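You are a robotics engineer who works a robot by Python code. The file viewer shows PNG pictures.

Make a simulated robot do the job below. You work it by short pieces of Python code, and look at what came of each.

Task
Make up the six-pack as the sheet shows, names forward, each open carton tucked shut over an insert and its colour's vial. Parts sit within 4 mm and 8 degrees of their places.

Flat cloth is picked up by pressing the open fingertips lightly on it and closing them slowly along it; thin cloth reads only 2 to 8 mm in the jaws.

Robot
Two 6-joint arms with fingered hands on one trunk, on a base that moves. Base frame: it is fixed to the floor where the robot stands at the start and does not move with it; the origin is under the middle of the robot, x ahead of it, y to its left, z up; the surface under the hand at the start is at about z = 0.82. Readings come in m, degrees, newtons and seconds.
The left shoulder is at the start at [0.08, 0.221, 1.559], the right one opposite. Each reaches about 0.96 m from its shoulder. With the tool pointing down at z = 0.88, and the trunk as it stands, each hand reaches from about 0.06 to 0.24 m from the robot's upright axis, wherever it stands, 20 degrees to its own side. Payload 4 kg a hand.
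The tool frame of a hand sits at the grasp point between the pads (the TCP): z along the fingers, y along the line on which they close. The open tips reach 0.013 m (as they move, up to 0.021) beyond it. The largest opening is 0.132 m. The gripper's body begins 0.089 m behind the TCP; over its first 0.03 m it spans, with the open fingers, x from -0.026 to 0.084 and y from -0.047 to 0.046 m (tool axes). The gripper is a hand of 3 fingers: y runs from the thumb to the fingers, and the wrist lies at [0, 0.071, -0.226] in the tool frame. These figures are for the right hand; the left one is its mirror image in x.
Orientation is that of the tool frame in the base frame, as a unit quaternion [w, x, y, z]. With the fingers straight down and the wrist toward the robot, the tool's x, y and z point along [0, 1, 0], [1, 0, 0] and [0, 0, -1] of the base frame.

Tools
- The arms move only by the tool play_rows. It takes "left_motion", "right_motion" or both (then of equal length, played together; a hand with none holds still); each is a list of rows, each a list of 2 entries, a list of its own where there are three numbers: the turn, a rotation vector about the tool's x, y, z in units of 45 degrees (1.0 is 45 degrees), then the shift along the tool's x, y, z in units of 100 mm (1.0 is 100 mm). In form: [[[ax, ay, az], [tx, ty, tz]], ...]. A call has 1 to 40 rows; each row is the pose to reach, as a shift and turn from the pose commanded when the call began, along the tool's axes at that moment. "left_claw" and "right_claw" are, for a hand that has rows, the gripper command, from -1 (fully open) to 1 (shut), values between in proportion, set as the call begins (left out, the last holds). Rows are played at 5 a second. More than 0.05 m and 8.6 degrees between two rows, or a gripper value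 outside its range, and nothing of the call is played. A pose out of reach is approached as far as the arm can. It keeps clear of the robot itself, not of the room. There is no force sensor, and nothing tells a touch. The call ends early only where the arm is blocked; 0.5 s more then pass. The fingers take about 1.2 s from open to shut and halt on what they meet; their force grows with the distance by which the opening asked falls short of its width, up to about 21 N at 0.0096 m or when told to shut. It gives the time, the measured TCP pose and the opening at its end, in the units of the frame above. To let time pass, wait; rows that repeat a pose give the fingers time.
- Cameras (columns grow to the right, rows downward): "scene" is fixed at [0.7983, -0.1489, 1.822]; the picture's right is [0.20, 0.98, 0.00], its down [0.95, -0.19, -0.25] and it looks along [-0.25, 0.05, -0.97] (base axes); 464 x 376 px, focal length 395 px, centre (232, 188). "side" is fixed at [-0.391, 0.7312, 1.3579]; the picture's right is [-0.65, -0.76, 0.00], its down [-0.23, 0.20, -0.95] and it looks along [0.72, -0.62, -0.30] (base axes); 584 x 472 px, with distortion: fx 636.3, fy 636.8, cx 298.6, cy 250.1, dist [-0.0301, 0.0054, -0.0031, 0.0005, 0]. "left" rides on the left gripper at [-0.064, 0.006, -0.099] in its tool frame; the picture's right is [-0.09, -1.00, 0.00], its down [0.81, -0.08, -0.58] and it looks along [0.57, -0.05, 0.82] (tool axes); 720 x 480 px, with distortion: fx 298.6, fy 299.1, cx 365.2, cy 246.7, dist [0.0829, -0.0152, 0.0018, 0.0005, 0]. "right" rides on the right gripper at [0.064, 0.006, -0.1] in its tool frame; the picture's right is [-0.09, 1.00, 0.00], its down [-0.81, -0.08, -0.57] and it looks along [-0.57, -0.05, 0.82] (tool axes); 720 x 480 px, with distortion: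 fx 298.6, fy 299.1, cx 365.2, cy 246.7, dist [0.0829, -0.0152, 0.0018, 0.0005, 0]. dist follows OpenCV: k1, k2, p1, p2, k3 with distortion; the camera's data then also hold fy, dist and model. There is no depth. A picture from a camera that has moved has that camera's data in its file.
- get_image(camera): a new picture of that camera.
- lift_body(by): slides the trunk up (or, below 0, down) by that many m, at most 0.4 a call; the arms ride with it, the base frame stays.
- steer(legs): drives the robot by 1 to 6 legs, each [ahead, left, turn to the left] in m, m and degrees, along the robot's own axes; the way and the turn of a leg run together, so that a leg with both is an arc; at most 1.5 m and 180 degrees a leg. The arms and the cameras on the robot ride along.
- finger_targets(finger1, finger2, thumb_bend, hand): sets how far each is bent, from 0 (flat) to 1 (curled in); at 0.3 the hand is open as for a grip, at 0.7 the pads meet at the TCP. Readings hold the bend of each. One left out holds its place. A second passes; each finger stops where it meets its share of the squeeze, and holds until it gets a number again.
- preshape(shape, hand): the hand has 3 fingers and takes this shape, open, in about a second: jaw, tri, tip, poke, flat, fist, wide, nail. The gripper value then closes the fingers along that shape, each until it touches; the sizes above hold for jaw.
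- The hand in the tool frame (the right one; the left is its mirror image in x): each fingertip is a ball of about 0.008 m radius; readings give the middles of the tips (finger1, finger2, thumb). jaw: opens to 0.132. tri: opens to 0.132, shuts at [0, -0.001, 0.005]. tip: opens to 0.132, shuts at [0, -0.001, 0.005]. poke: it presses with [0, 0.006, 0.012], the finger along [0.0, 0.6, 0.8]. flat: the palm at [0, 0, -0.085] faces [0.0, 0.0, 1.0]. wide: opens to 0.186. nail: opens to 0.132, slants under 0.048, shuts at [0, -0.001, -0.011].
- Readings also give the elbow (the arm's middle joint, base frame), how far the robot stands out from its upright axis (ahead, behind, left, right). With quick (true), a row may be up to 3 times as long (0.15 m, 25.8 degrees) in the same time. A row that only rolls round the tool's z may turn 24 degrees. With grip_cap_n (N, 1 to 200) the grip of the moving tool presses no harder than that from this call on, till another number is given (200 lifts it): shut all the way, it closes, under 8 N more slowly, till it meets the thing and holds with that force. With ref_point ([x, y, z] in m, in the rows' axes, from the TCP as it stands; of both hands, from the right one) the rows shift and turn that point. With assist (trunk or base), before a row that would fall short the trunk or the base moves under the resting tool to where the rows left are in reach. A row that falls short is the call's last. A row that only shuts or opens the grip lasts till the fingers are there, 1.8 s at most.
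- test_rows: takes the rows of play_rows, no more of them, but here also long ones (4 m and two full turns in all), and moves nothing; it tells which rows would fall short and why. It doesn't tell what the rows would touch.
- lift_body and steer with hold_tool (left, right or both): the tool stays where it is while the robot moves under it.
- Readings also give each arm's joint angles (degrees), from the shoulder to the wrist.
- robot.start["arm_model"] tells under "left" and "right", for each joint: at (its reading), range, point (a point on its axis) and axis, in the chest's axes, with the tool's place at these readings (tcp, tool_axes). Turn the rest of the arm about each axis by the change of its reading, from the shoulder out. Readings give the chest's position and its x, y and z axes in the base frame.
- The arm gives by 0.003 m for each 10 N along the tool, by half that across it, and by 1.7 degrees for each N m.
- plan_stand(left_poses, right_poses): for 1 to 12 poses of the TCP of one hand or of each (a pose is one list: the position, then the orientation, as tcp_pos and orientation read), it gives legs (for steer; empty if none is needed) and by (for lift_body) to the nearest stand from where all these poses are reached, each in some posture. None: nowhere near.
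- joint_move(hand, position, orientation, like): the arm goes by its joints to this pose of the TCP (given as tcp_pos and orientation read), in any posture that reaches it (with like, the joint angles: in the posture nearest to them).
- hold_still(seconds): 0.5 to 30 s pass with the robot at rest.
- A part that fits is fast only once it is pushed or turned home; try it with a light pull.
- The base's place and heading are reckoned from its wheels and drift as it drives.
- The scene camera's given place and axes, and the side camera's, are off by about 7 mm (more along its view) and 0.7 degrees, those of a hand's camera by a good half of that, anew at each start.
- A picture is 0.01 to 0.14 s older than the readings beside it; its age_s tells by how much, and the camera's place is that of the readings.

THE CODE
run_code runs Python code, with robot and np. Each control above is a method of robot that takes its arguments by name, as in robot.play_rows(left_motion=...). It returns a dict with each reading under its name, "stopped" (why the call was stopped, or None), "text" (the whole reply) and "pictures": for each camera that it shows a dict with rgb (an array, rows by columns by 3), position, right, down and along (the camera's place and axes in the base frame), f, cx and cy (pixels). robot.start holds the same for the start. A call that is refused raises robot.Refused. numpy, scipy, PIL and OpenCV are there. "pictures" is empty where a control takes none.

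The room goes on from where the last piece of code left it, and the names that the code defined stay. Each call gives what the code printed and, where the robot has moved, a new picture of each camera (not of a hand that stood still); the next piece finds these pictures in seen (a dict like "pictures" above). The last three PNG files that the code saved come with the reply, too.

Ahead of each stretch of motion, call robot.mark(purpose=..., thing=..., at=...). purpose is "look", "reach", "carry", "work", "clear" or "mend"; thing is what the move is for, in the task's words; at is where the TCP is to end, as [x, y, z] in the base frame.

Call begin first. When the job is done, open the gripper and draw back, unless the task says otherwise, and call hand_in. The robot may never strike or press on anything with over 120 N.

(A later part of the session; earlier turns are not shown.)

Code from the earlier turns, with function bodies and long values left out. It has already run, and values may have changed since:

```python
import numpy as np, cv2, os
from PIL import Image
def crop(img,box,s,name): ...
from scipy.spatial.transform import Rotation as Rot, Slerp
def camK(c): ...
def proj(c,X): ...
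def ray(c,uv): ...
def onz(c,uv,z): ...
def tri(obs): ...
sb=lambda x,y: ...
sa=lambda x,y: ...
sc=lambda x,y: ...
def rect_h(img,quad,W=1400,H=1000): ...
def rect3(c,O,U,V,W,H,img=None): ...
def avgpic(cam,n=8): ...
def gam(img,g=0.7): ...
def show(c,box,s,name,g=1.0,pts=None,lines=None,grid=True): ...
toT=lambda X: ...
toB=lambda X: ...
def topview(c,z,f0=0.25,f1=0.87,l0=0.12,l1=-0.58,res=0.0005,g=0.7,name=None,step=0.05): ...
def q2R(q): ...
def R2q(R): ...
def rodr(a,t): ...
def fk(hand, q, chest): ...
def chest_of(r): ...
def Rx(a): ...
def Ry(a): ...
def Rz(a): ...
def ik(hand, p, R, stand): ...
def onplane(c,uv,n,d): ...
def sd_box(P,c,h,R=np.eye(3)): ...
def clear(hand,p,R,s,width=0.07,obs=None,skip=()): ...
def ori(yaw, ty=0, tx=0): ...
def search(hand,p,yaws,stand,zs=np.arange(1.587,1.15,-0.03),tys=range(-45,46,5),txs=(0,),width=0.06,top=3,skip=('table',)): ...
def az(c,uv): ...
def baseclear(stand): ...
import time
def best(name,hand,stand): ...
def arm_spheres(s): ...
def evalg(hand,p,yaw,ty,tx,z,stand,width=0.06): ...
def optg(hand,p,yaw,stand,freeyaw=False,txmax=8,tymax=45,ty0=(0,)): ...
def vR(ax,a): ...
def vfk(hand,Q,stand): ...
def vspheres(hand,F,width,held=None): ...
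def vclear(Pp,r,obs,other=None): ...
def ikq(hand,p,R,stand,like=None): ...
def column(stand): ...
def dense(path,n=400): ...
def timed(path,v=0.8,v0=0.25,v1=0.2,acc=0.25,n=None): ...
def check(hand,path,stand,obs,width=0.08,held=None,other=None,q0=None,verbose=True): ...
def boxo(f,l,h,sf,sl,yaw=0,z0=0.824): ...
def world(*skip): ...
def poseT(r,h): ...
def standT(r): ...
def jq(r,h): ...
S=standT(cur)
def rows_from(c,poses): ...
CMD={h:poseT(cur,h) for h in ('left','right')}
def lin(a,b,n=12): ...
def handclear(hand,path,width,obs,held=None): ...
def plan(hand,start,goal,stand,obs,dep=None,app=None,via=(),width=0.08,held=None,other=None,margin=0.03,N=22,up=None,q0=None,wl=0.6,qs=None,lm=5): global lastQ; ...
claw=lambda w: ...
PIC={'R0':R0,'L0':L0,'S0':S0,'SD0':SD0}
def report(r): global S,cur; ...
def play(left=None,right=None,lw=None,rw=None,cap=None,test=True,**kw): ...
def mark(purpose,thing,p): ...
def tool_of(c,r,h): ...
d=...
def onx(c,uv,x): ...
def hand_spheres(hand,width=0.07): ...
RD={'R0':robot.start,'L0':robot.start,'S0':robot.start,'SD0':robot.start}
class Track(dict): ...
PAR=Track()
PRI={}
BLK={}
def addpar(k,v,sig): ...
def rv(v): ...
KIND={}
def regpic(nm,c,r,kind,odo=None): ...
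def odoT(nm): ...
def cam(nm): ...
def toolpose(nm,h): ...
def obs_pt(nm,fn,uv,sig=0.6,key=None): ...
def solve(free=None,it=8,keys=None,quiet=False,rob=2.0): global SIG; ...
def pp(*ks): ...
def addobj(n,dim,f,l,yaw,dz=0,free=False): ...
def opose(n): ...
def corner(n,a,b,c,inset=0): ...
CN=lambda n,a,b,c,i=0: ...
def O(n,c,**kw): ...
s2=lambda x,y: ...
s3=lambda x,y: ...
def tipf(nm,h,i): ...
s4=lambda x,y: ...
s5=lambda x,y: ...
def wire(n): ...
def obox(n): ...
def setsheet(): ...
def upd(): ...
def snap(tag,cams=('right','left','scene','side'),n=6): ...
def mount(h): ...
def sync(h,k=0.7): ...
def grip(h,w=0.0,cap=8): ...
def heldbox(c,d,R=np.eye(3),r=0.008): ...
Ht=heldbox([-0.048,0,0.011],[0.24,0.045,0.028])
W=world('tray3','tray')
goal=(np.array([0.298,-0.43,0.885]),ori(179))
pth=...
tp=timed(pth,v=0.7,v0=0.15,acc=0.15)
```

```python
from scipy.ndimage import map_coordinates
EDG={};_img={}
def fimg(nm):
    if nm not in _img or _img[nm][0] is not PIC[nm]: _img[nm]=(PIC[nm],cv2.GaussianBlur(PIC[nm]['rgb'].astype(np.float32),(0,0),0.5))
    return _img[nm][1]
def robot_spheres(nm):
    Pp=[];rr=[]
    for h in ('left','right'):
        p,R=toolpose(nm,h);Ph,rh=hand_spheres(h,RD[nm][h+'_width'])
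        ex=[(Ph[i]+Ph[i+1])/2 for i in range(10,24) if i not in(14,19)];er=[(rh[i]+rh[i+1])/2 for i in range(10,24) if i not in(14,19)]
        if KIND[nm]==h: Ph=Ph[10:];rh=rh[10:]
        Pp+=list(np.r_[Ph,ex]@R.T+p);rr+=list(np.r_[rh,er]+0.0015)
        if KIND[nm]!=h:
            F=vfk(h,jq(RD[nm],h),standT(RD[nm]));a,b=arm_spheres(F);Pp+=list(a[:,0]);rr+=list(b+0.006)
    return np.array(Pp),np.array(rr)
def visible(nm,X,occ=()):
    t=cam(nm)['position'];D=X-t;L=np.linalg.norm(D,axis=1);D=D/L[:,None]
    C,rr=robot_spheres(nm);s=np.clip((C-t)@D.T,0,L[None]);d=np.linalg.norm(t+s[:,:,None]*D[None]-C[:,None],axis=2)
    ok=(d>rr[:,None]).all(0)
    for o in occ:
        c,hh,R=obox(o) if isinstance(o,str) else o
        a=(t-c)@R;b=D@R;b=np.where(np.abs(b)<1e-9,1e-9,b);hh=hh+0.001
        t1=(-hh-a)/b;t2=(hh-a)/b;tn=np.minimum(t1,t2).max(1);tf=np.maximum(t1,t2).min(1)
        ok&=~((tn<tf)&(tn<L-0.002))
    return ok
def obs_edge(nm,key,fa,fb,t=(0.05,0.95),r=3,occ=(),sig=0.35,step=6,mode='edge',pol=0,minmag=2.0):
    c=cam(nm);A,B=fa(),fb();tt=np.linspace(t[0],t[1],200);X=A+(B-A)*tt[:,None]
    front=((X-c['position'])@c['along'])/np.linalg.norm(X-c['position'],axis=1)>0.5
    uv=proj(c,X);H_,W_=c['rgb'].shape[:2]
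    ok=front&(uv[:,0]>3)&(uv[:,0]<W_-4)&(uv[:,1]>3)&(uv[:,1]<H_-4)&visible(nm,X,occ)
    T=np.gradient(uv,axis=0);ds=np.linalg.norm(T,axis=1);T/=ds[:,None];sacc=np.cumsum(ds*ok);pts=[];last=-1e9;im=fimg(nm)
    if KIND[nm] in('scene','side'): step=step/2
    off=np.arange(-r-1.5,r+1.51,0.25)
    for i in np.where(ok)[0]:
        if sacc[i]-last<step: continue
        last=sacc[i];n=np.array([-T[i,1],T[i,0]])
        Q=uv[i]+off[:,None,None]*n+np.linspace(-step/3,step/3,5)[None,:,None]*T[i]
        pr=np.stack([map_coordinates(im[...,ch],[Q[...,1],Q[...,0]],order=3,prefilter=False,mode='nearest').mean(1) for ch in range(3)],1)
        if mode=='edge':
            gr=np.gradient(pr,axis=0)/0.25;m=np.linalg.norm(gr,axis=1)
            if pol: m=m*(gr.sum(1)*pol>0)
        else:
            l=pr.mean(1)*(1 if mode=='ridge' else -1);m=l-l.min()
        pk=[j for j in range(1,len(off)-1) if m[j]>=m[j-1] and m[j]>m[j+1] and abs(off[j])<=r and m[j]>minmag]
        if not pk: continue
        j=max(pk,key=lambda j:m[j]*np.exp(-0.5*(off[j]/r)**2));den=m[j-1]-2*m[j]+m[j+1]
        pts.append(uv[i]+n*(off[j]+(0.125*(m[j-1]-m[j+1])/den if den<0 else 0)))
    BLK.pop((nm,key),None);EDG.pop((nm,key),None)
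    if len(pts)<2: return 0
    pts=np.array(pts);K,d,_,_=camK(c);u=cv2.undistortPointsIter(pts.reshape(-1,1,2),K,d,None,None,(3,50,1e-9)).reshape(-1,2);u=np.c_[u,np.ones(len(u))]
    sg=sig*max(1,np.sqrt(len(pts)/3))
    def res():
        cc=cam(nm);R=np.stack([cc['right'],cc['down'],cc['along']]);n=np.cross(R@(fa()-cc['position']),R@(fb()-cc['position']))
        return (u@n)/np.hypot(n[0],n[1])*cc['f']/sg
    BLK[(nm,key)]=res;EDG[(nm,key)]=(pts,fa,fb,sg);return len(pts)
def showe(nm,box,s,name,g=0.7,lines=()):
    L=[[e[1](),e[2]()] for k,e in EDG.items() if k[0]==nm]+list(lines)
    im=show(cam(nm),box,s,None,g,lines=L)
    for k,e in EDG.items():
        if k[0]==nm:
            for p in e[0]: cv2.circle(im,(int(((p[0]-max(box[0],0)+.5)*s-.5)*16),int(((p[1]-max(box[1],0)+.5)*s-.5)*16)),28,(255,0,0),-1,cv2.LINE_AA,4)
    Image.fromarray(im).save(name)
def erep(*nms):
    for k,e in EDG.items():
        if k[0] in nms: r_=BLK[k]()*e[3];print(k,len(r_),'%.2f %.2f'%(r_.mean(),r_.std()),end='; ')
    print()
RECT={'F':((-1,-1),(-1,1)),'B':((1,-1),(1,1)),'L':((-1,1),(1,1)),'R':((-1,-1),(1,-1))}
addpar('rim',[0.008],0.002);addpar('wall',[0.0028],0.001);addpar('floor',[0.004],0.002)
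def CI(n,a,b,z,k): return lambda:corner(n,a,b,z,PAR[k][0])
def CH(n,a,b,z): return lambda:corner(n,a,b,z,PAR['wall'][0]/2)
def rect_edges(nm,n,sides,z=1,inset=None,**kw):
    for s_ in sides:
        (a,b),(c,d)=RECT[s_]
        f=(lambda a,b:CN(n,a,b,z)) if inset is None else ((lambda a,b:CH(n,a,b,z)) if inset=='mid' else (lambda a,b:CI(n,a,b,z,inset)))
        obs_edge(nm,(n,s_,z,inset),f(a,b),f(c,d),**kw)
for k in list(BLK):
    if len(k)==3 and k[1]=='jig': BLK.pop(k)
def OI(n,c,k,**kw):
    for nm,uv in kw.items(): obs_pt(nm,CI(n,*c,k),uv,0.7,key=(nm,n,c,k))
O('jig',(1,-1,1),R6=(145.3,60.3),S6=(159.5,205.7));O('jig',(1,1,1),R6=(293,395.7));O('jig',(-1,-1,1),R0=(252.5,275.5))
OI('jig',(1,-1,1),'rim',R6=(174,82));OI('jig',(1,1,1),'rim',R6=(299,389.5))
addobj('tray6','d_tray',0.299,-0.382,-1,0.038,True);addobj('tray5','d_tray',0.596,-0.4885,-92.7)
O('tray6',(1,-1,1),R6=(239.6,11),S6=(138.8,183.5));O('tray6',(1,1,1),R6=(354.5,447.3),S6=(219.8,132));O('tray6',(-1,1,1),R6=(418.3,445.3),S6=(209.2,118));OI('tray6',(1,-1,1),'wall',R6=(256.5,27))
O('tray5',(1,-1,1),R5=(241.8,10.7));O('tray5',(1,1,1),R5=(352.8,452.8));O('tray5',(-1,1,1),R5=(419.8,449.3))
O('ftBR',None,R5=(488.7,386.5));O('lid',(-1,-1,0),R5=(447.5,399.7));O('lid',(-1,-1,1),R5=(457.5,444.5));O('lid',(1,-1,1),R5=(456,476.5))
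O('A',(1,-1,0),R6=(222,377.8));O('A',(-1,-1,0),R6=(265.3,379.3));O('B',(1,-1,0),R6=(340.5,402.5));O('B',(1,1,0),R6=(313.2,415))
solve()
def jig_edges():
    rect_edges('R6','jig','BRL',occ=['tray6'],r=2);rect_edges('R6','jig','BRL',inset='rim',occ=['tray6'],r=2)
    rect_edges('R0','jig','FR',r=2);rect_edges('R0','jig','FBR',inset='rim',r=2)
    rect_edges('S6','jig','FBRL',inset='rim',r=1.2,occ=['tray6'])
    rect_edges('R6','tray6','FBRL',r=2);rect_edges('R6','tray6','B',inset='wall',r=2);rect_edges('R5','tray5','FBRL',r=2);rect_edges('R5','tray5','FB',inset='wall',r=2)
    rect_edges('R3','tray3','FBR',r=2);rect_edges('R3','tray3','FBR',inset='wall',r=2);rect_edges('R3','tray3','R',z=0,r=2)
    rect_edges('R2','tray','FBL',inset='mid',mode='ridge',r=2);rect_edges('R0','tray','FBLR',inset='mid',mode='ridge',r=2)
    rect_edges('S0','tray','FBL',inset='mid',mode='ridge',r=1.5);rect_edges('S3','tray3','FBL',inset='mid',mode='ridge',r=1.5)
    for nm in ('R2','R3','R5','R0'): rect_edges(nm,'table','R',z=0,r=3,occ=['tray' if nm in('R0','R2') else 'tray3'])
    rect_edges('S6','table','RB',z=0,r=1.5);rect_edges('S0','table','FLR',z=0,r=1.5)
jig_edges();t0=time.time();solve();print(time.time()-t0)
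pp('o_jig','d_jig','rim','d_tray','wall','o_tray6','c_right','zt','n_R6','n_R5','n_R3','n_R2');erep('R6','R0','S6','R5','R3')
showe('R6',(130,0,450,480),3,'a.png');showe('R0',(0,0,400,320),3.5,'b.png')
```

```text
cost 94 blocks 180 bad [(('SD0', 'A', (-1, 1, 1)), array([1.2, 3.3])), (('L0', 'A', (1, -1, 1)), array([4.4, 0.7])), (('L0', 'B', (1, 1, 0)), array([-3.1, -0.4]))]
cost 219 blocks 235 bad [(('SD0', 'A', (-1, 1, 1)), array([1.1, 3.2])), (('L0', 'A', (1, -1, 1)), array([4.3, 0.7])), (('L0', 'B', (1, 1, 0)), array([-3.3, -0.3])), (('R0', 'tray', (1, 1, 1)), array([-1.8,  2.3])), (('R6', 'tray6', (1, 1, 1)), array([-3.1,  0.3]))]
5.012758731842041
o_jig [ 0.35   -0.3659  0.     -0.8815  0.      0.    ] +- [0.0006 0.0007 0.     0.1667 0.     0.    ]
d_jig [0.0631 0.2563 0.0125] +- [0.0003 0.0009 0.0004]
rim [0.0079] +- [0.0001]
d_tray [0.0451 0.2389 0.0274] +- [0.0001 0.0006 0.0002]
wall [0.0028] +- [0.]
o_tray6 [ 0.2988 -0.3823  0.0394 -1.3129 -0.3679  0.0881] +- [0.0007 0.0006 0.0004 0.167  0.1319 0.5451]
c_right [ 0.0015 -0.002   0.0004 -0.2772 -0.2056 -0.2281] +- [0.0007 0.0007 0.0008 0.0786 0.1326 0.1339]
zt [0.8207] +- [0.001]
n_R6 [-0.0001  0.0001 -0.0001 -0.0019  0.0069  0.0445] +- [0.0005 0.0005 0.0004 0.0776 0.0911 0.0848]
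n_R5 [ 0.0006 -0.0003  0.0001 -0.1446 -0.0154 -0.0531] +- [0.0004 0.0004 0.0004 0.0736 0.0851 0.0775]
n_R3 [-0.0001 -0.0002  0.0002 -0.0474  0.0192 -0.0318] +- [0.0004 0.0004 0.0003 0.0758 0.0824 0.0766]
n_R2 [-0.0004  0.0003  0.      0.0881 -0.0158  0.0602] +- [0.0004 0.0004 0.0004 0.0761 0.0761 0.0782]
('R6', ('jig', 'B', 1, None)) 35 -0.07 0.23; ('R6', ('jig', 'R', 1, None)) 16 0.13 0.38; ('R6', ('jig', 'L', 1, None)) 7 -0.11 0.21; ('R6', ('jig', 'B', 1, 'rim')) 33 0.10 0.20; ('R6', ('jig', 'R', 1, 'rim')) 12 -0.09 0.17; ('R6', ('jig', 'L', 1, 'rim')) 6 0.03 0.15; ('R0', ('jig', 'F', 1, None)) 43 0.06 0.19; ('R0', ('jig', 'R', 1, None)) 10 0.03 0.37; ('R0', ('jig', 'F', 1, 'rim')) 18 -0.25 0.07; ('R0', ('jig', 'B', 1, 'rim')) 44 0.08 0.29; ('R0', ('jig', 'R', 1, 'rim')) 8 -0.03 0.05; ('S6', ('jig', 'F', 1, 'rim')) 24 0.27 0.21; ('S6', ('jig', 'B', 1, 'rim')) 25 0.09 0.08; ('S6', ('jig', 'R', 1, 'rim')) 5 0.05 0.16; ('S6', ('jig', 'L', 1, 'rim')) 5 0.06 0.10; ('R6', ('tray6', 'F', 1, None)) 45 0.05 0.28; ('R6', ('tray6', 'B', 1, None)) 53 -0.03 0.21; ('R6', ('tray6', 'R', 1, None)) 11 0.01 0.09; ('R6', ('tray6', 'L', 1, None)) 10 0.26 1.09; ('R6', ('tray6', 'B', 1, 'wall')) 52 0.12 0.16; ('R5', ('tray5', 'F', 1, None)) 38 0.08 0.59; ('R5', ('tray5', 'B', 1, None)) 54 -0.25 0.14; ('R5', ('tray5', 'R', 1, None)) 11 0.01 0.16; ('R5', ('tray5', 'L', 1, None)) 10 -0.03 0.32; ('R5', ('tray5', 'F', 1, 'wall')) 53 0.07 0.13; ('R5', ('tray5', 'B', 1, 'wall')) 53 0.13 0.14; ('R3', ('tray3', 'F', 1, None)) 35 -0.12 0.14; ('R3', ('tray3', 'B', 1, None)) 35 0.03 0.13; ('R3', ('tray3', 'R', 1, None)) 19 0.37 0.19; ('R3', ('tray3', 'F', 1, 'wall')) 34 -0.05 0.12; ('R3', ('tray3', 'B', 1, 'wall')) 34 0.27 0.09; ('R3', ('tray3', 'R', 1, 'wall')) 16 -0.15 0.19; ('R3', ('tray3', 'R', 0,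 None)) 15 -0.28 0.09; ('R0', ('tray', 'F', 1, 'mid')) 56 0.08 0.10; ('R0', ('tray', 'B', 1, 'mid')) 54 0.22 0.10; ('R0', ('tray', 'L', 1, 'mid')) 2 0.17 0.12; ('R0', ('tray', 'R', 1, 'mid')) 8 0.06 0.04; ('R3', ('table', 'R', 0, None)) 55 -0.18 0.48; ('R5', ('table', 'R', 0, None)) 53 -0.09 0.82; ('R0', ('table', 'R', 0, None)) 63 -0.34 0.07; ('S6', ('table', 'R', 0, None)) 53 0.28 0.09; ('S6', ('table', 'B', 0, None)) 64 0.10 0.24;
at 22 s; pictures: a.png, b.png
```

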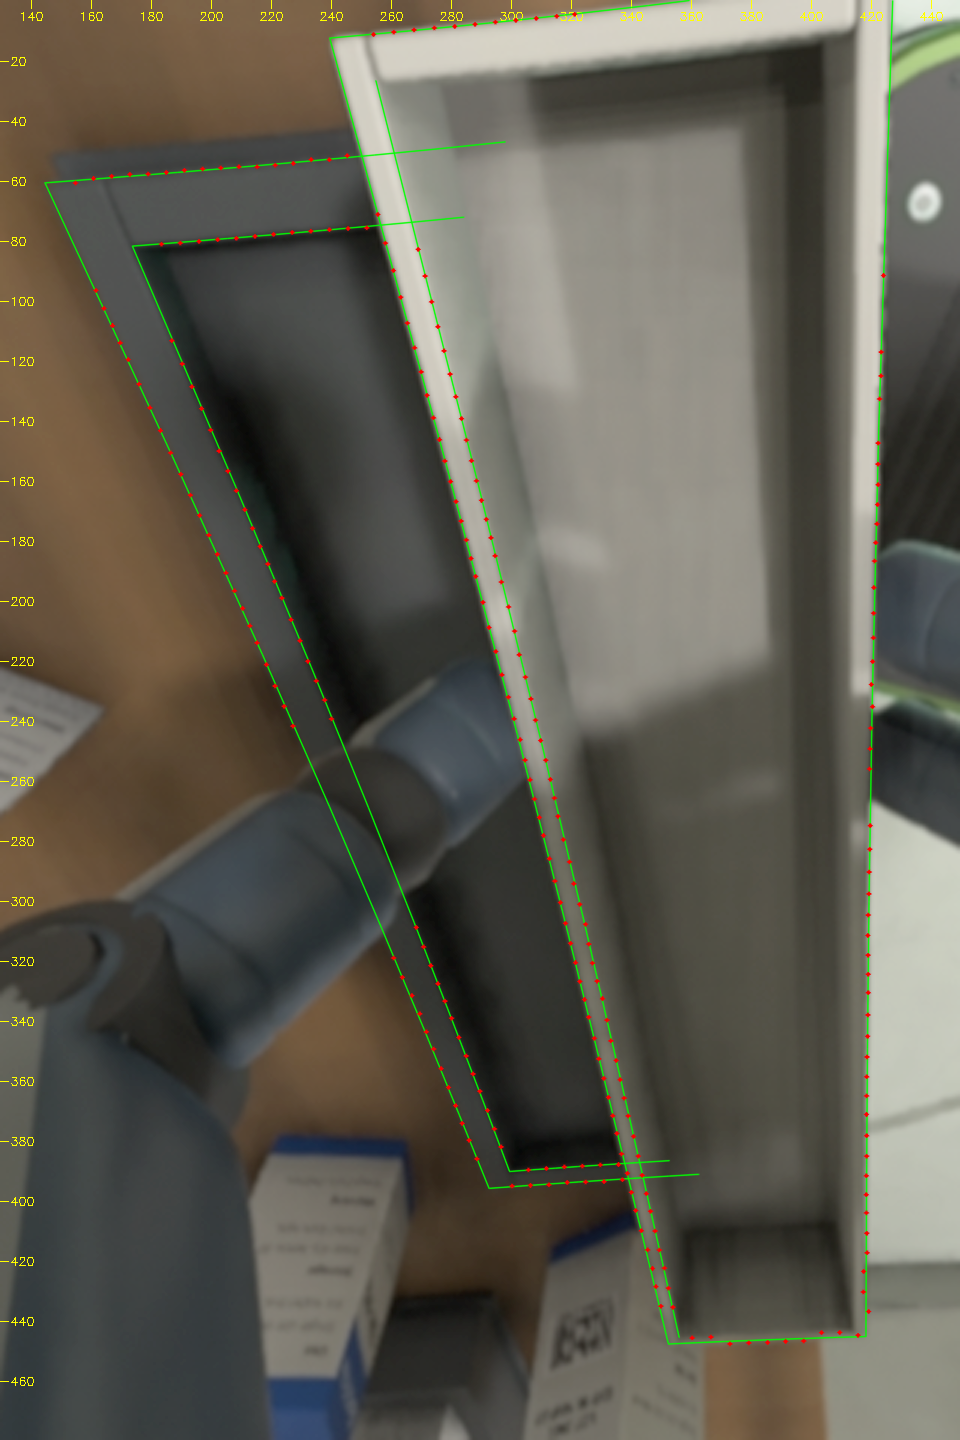

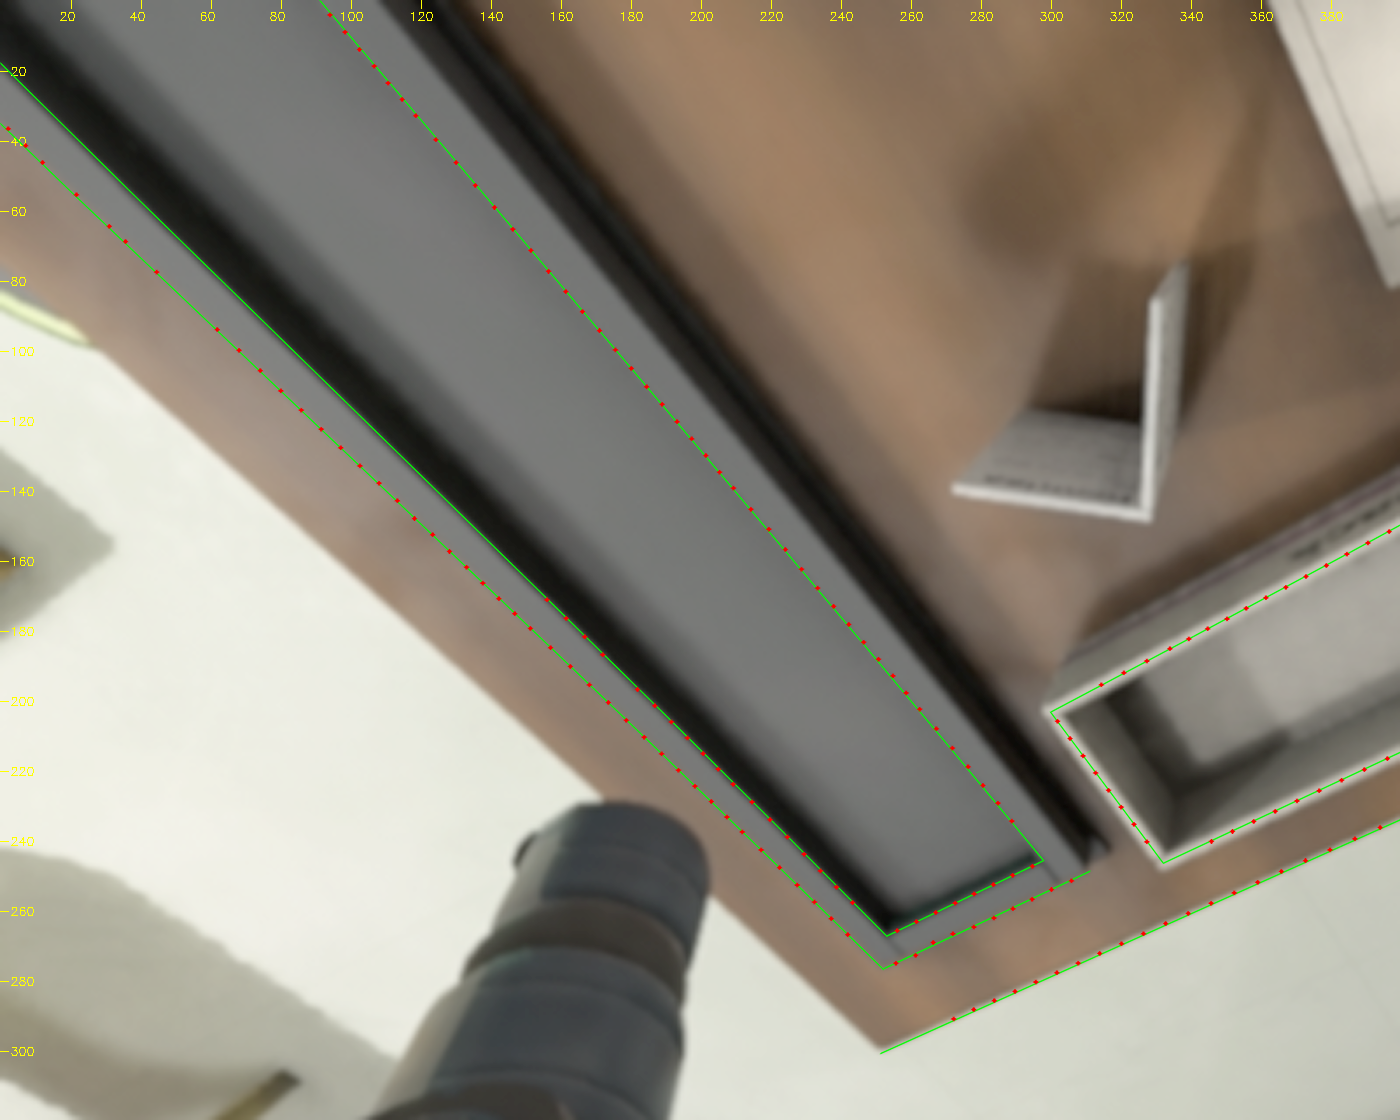

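```python
def objgoal(h,n,p,R):
    po,Ro=opose(n);D=R@Ro.T;return (np.array(p)+D@(CMD[h][0]-po),D@CMD[h][1])
obs_edge('R6',('jig','floor'),lambda:corner('jig',1,-1,PAR['floor'][0]/PAR['d_jig'][2],PAR['rim'][0]),lambda:corner('jig',1,1,PAR['floor'][0]/PAR['d_jig'][2],PAR['rim'][0]),t=(0.01,0.15),r=3)
obs_edge('R0',('jig','floor'),lambda:corner('jig',-1,-1,PAR['floor'][0]/PAR['d_jig'][2],PAR['rim'][0]),lambda:corner('jig',-1,1,PAR['floor'][0]/PAR['d_jig'][2],PAR['rim'][0]),r=3)
solve(free=['floor']);pp('floor')
pj,Rj=opose('jig')
g=objgoal('right','tray6',pj+[0,0,0.0125+0.004],Rj);print(g[0],np.degrees(Rot.from_matrix(g[1]@CMD['right'][1].T).as_rotvec()))
mid=(CMD['right'][0]*0.25+g[0]*0.75+[0,0,0.006],g[1])
mark('carry','tray',g[0]-[0,0,0.012])
r=play(right=timed([CMD['right'],mid,g],v=0.35,v0=0.15,v1=0.1))
snap(7,('right','scene','side'))
addobj('tray7','d_tray',pj[0],pj[1],-0.88,0.0165,True)
show(cam('R7'),(180,0,500,480),3,'a.png',0.6,lines=wire('jig')+[(l,(255,0,0)) for l in wire('tray7')])
```

```text
cost 57 blocks 2 bad [(('R6', ('jig', 'floor')), 2.1), (('R0', ('jig', 'floor')), 2.6)]
floor [0.0033] +- [0.0002]
[ 0.3495 -0.4138  0.8618] [ 0.3661 -0.0951  0.4317]
t 23.6 stopped None stand [  0.0668  -0.2351 -23.8      1.5596]
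  left [ 0.668  -0.2163  1.1737] err mm [-2.2  1.1  1.8] deg [0. 0. 0.] w 0.069 q [ -11.5    4.5  120.4  -56.8 -108.8  -70.6]
  right [ 0.35   -0.4148  0.862 ] err mm [ 0.5 -1.   0.2] deg [-0.11  0.12 -0.08] w 0.041 q [ -37.9  -19.9   98.3  -14.3  -40.1 -157.7]
at 24 s; pictures: scene, right, side, a.png
```

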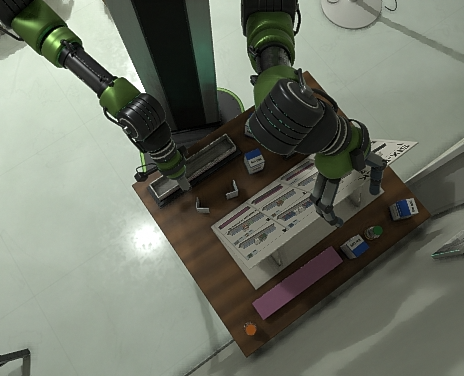

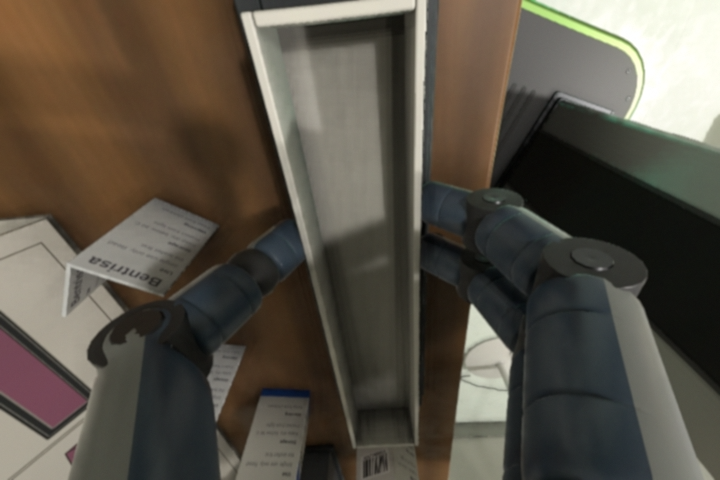

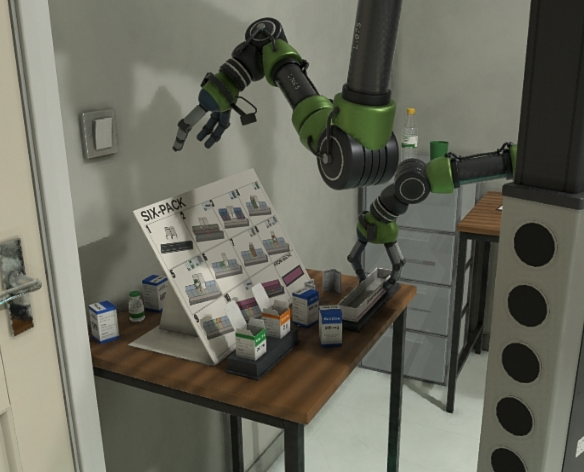

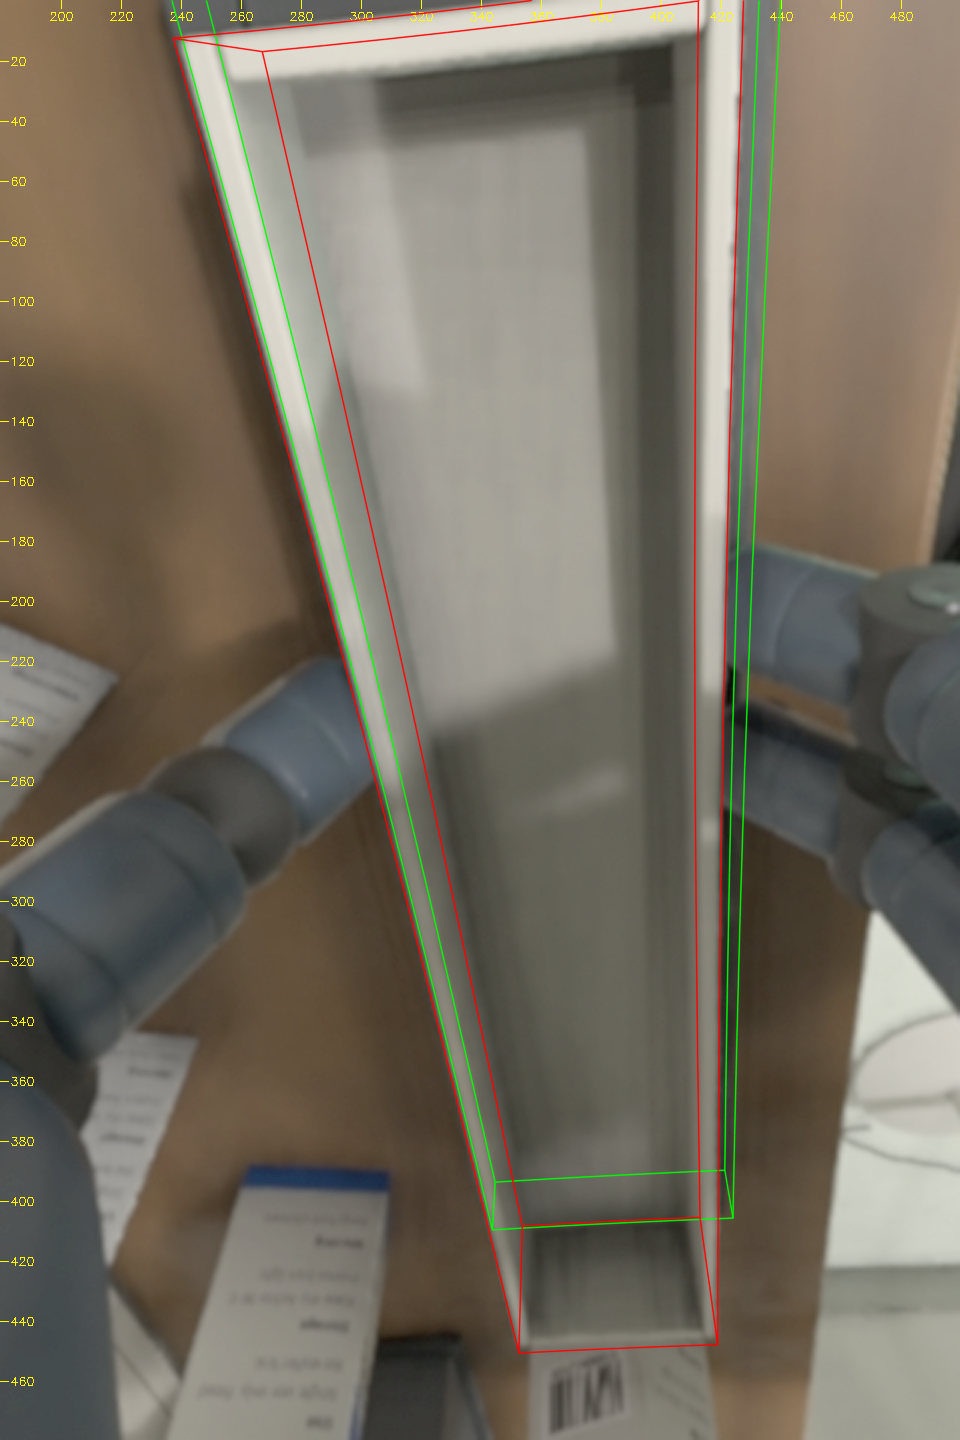

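```python
def incam(nm,n):
    c=cam(nm);Rc=np.stack([c['right'],c['down'],c['along']]);p,R=opose(n);return Rc@(p-c['position']),Rc@R
def same_hold(nm1,n1,nm2,n2,sp=0.0002,sr=0.1):
    def res():
        p1,R1=incam(nm1,n1);p2,R2=incam(nm2,n2);M=R1.T@R2
        return np.r_[(p1-p2)/sp,np.degrees([M[2,1]-M[1,2],M[0,2]-M[2,0],M[1,0]-M[0,1]])/2/sr]
    BLK[('hold',n1,n2)]=res
same_hold('R6','tray6','R7','tray7');solve(free=['o_tray7'],quiet=True)
rect_edges('R7','tray7','FBR',r=2);rect_edges('R7','jig','F',r=2.5,occ=['tray7']);rect_edges('R7','jig','F',z=0,r=2.5,occ=['tray7']);BLK.pop(('R7',('jig','F',0,None)),None);EDG.pop(('R7',('jig','F',0,None)),None)
for nm in ('R6','R7'):
    obs_edge(nm,('A','b'),CN('A',1,-1,0),CN('A',-1,-1,0),r=2.5);obs_edge(nm,('A','v1'),CN('A',1,-1,0),CN('A',1,-1,1),r=2.5)
obs_edge('R7',('A','v2'),CN('A',-1,-1,0),CN('A',-1,-1,1),r=2.5)
rect_edges('R7','table','F',z=0,r=3,occ=['tray7'])
for k in [('R7',('table','F',0,None))]: BLK.pop(k,None)
rect_edges('S7','tray7','FBLR',inset='mid',mode='ridge',r=1.2);rect_edges('S6','tray6','FBLR',inset='mid',mode='ridge',r=1.2)
show(cam('R7'),(0,180,330,420),4.5,'b.png',0.7,pts=[PAR[k] for k in ('i2fold','i2a','i2b','m1','m2','m3','shBR')])
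solve();pp('o_jig','o_tray7','n_R7','d_jig','d_tray');erep('R7','S7')
showe('S7',(125,110,255,225),11,'a.png',lines=wire('jig'))
```

```text
cost 339 blocks 253 bad [(('SD0', 'A', (-1, 1, 1)), array([1.3, 3.4])), (('L0', 'A', (1, -1, 1)), array([3.2, 0.3])), (('L0', 'B', (1, 1, 0)), array([-3.4, -0.4])), (('R0', 'tray', (1, 1, 1)), array([-1.8,  2.3])), (('R6', 'tray6', (1, 1, 1)), array([-3.2, -0.1])), (('R6', ('jig', 'floor')), 2.1)]
o_jig [ 0.3501 -0.366   0.     -0.8096  0.      0.    ] +- [0.0006 0.0006 0.     0.1578 0.     0.    ]
o_tray7 [ 0.3495 -0.3659  0.0151 -0.7889 -0.0704  0.529 ] +- [0.0006 0.0006 0.0004 0.1665 0.1468 0.5187]
n_R7 [-0.      0.0001  0.0001  0.0231 -0.0976  0.0594] +- [0.0004 0.0004 0.0004 0.082  0.0864 0.0817]
d_jig [0.063  0.2563 0.0125] +- [0.0003 0.0008 0.0004]
d_tray [0.0451 0.2388 0.0274] +- [0.0001 0.0005 0.0002]
('R7', ('tray7', 'F', 1, None)) 48 0.04 0.21; ('R7', ('tray7', 'B', 1, None)) 52 -0.02 0.11; ('R7', ('tray7', 'R', 1, None)) 13 -0.00 0.07; ('R7', ('jig', 'F', 1, None)) 36 -0.05 0.40; ('R7', ('A', 'b')) 8 0.01 0.16; ('R7', ('A', 'v1')) 10 0.33 0.18; ('R7', ('A', 'v2')) 14 -0.32 1.21; Traceback (most recent call last):
  File "code34", line 18, in <module>
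    solve();pp('o_jig','o_tray7','n_R7','d_jig','d_tray');erep('R7','S7')
                                                          ~~~~^^^^^^^^^^^
  File "code32", line 66, in erep
    if k[0] in nms: r_=BLK[k]()*e[3];print(k,len(r_),'%.2f %.2f'%(r_.mean(),r_.std()),end='; ')
                       ~~~^^^
KeyError: ('R7', ('table', 'F', 0, None))
at 24 s; pictures: b.png
```

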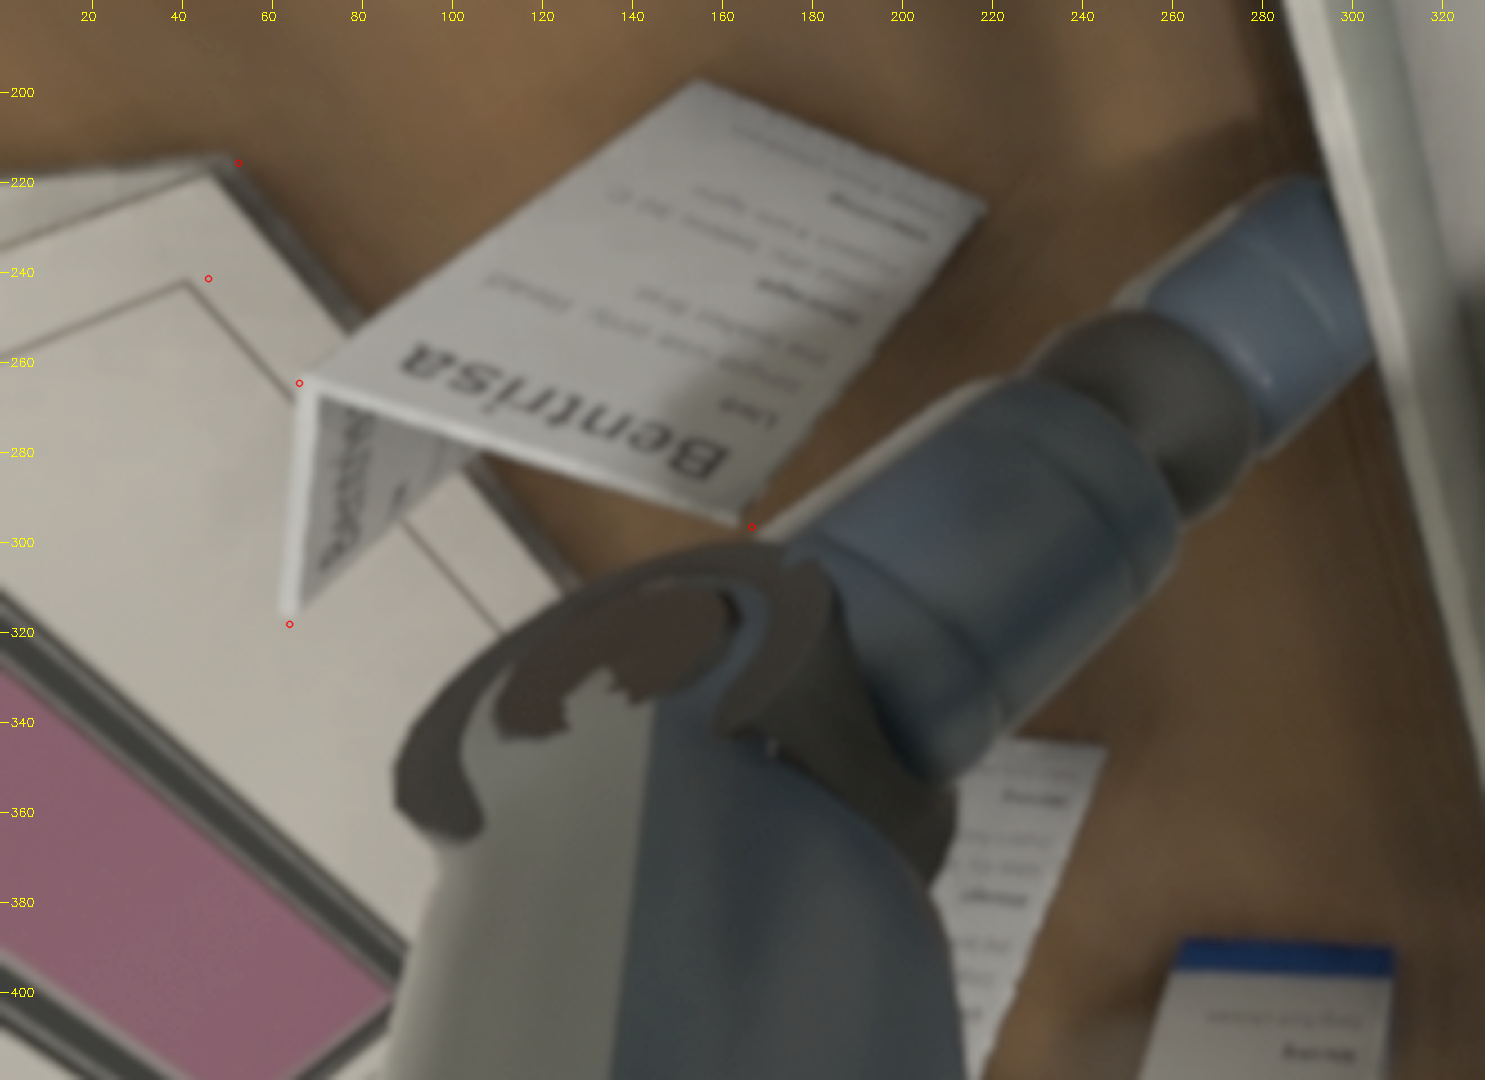

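```python
for k in list(EDG):
    if k not in BLK: EDG.pop(k)
O('m1',None,R7=(40.8,242),R5=(582.5,67.7));O('shBR',None,R7=(46,218),R5=(543,58.5));O('i2fold',None,R7=(66.3,262.3));O('i2a',None,R7=(166,296.5));O('i2b',None,R7=(63.5,316.5))
BLK.pop(('R5','m1'));BLK.pop(('R5','shBR'))
solve();pp('o_jig','o_tray7','n_R7','c_right','zt')
pj,Rj=opose('jig');pt,Rt=opose('tray7');print('offset',(pt-pj)*1000,PAR['o_tray7'][3]-PAR['o_jig'][3])
assert np.abs((pt-pj)[:2]).max()<0.0015
Rg=Rj@Ry(PAR['o_tray7'][5]*0.6)
g1=objgoal('right','tray7',pj+[0,0,0.014],Rg);g2=objgoal('right','tray7',pj+[0,0,0.0042],Rg)
mark('carry','tray',g2[0])
r=play(right=[g1]+lin(g1,g2,5)[1:])
snap(8,('right','side'))
show(cam('SD8'),(325,255,425,345),12,'a.png',0.7)
d=cv2.absdiff(PIC['R8']['rgb'],PIC['R7']['rgb']);Image.fromarray(np.clip(d*2,0,255)).save('b.png')
```

```text
Traceback (most recent call last):
  File "code35", line 5, in <module>
    BLK.pop(('R5','m1'));BLK.pop(('R5','shBR'))
    ~~~~~~~^^^^^^^^^^^^^
KeyError: ('R5', 'm1')
at 24 s; pictures: none, as the robot has not moved
```

```python
BLK.pop(('R5','m1',None));BLK.pop(('R5','shBR',None))
solve();pp('o_jig','o_tray7','n_R7','c_right','zt')
pj,Rj=opose('jig');pt,Rt=opose('tray7');print('offset',(pt-pj)*1000,PAR['o_tray7'][3]-PAR['o_jig'][3])
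assert np.abs((pt-pj)[:2]).max()<0.0015
Rg=Rj@Ry(PAR['o_tray7'][5]*0.6)
g1=objgoal('right','tray7',pj+[0,0,0.014],Rg);g2=objgoal('right','tray7',pj+[0,0,0.0042],Rg)
mark('carry','tray',g2[0])
r=play(right=[g1]+lin(g1,g2,5)[1:])
snap(8,('right','side'))
show(cam('SD8'),(325,255,425,345),12,'a.png',0.7)
d=cv2.absdiff(PIC['R8']['rgb'],PIC['R7']['rgb']);Image.fromarray(np.clip(d.astype(int)*2,0,255).astype(np.uint8)).save('b.png')
```

```text
cost 344 blocks 258 bad [(('SD0', 'A', (-1, 1, 1)), array([1.3, 3.4])), (('L0', 'A', (1, -1, 1)), array([3.3, 0.3])), (('L0', 'B', (1, 1, 0)), array([-3.4, -0.4])), (('R6', 'tray6', (1, 1, 1)), array([-3.2, -0. ])), (('R6', ('jig', 'floor')), 2.2)]
o_jig [ 0.3501 -0.3661  0.     -0.7958  0.      0.    ] +- [0.0005 0.0006 0.     0.1564 0.     0.    ]
o_tray7 [ 0.3496 -0.3658  0.0152 -0.7611 -0.0742  0.5397] +- [0.0006 0.0005 0.0003 0.1634 0.1424 0.5173]
n_R7 [-0.      0.0002  0.0001  0.0147 -0.1109  0.0582] +- [0.0004 0.0004 0.0003 0.0777 0.0842 0.0798]
c_right [ 0.0011 -0.0021  0.0005 -0.215  -0.2982 -0.2248] +- [0.0005 0.0006 0.0008 0.07   0.1185 0.1257]
zt [0.8209] +- [0.001]
offset [-0.5141  0.2492 15.2081] 0.03469525344620694
t 24.9 stopped None stand [  0.0668  -0.2351 -23.8      1.5597]
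  left [ 0.6679 -0.2164  1.1736] err mm [-2.3  0.9  1.7] deg [0. 0. 0.] w 0.069 q [ -11.5    4.5  120.3  -56.8 -108.8  -70.5]
  right [ 0.3502 -0.4147  0.853 ] err mm [ 0.4 -0.6  2.3] deg [-0.28  0.28 -0.04] w 0.0423 q [ -37.9  -19.2   96.4  -14.7  -38.9 -157.2]
at 25 s; pictures: scene, right, side, a.png, b.png
```

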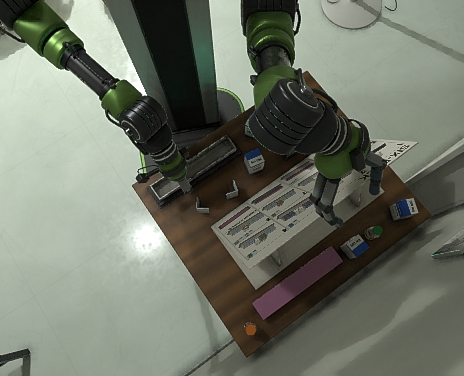

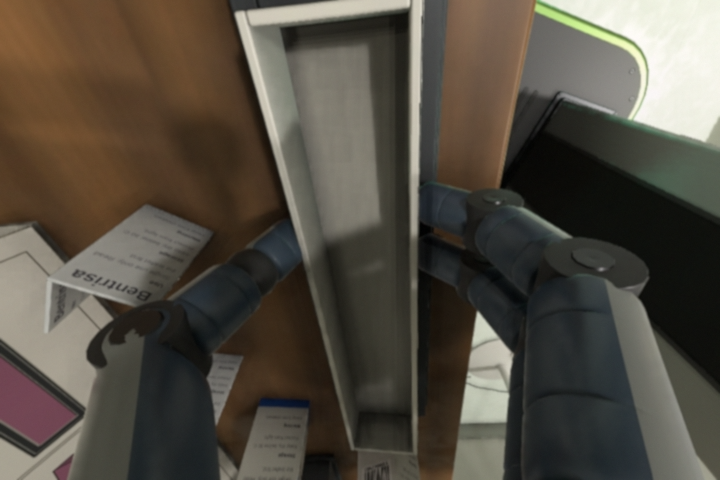

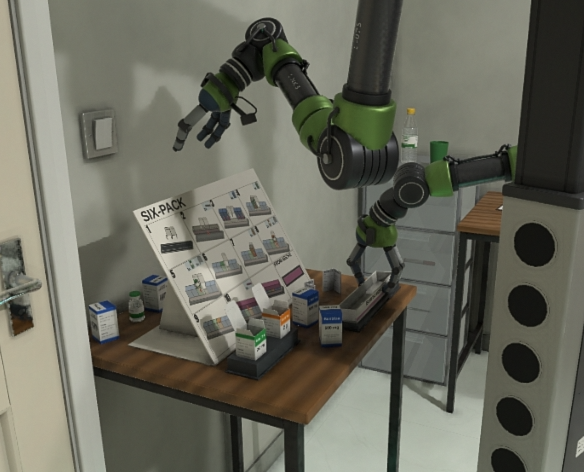

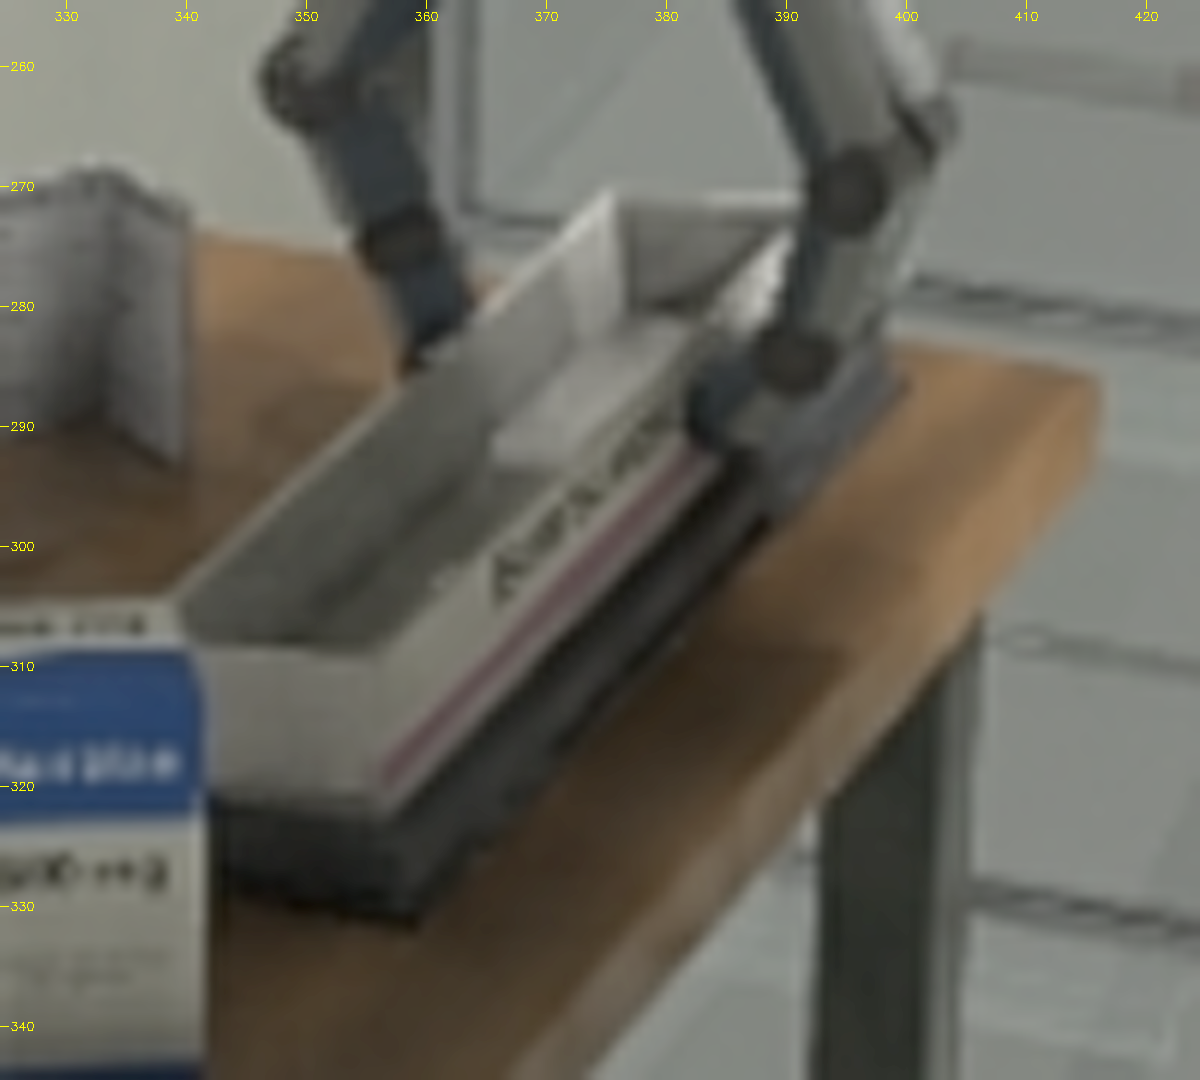

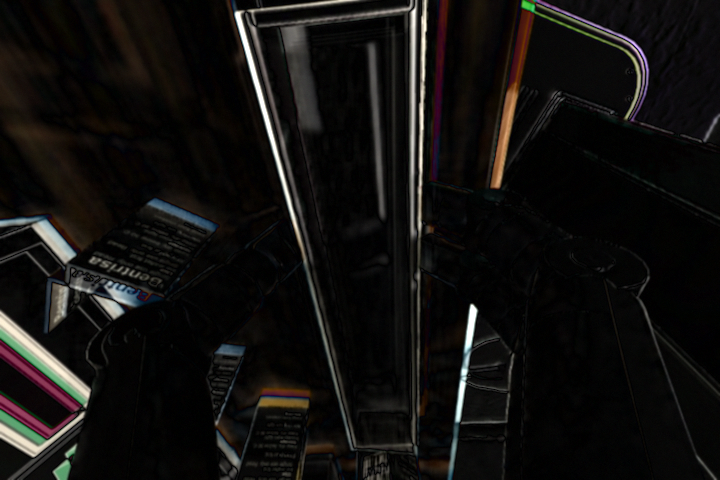

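```python
snap(8,('scene',))
addobj('tray8','d_tray',0.3495,-0.366,-0.8,0.009,True);PAR['o_tray8'][5]=4;PRI['o_tray8'][1][5]=6
addpar('tfloor',[0.0028],0.0005)
def FL(n,a,b): return lambda:corner(n,a,b,PAR['tfloor'][0]/PAR['d_tray'][2],PAR['wall'][0])
O('tray8',(1,-1,1),R8=(234.5,10.5));O('tray8',(1,1,1),R8=(352.5,453.5));O('tray8',(-1,1,1),R8=(416.5,452));O('tray8',(-1,1,1),SD8=(356,308.7));O('tray8',(1,-1,1),SD8=(375.3,270.3));O('tray8',(-1,1,0),SD8=(356.5,322))
solve(free=['o_tray8']);pp('o_tray8')
rect_edges('R8','tray8','FBRL',r=2.5);rect_edges('R8','tray8','FB',inset='wall',r=2.5);rect_edges('R8','jig','F',r=2.5,occ=['tray8'])
obs_edge('R8',('A','b'),CN('A',1,-1,0),CN('A',-1,-1,0),r=2.5)
solve(free=['o_tray8','n_R8']);pp('o_tray8','n_R8')
for nm,n in (('R5','tray5'),('R8','tray8'),('R7','tray7')):
    obs_edge(nm,(n,'flB'),FL(n,1,-1),FL(n,1,1),r=4,t=(0.02,0.9),minmag=1);obs_edge(nm,(n,'flF'),FL(n,-1,-1),FL(n,-1,1),r=4,t=(0.02,0.9),minmag=1)
solve(free=['o_tray8','n_R8','o_tray7','o_tray6']);pp('o_tray8','n_R8','o_tray7');erep('R8','R5')
for a in (-1,1):
    for b in (-1,1): print(a,b,((corner('tray8',a,b,0)-opose('jig')[0])@opose('jig')[1]*1000).round(1))
showe('R8',(200,0,480,480),3,'a.png');showe('R5',(200,0,480,480),3,'b.png');show(cam('SD8'),(325,255,425,345),12,'c.png',0.7,lines=wire('tray8')+[(l,(255,0,0)) for l in wire('jig')])
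```

```text
cost 8 blocks 6 bad [(('R8', 'tray8', (-1, 1, 1)), array([4.1, 0.5]))]
o_tray8 [ 0.3505 -0.3657  0.0103 -0.5422  0.7694  1.486 ] +- [0.0005 0.0001 0.0008 0.1691 0.4366 0.693 ]
cost 51 blocks 14 bad [(('R8', 'tray8', (1, 1, 1)), array([-2.8, -3.3]))]
o_tray8 [ 0.3509 -0.3663  0.0098 -0.7064  0.4135  2.739 ] +- [0.0003 0.0004 0.0003 0.0769 0.11   0.5467]
n_R8 [-0.0004 -0.0005 -0.0001 -0.0402 -0.0247  0.0671] +- [0.0002 0.0004 0.0004 0.0736 0.0805 0.0759]
cost 309 blocks 41 bad [(('R6', 'tray6', (1, 1, 1)), array([-3.2,  0.1])), (('R8', 'tray8', (1, 1, 1)), array([-2.8, -4.3]))]
o_tray8 [ 0.3502 -0.3663  0.0101 -0.6854  0.378   4.3891] +- [0.0002 0.0004 0.0003 0.0745 0.1022 0.2171]
n_R8 [-0.0004 -0.0005 -0.     -0.0428 -0.0226  0.0691] +- [0.0002 0.0004 0.0004 0.0736 0.0805 0.0758]
o_tray7 [ 0.3496 -0.3658  0.0156 -0.7455 -0.0699  0.6315] +- [0.0001 0.0001 0.0002 0.0443 0.0999 0.2102]
('R5', ('tray5', 'F', 1, None)) 38 0.07 0.59; ('R5', ('tray5', 'B', 1, None)) 54 -0.25 0.15; ('R5', ('tray5', 'R', 1, None)) 11 0.02 0.16; ('R5', ('tray5', 'L', 1, None)) 10 -0.06 0.30; ('R5', ('tray5', 'F', 1, 'wall')) 53 0.09 0.13; ('R5', ('tray5', 'B', 1, 'wall')) 53 0.12 0.12; ('R5', ('table', 'R', 0, None)) 53 -0.10 0.83; ('R8', ('tray8', 'F', 1, None)) 55 0.08 0.39; ('R8', ('tray8', 'B', 1, None)) 54 0.03 0.21; ('R8', ('tray8', 'R', 1, None)) 10 -0.04 0.10; ('R8', ('tray8', 'L', 1, None)) 10 0.45 1.05; ('R8', ('tray8', 'F', 1, 'wall')) 51 -0.17 1.14; ('R8', ('tray8', 'B', 1, 'wall')) 53 0.16 0.20; ('R8', ('jig', 'F', 1, None)) 40 0.00 0.50; ('R8', ('A', 'b')) 8 0.05 0.10; ('R5', ('tray5', 'flB')) 52 1.17 0.72; ('R5', ('tray5', 'flF')) 52 -0.18 1.27; ('R8', ('tray8', 'flB')) 52 0.52 1.43; ('R8', ('tray8', 'flF')) 39 -0.46 1.88; 
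-1 -1 [ -22.1 -119.7   11.1]
-1 1 [-22.6 119.2  12.6]
1 -1 [  22.8 -119.6    7.6]
1 1 [ 22.3 119.3   9.2]
at 25 s; pictures: a.png, b.png, c.png
```

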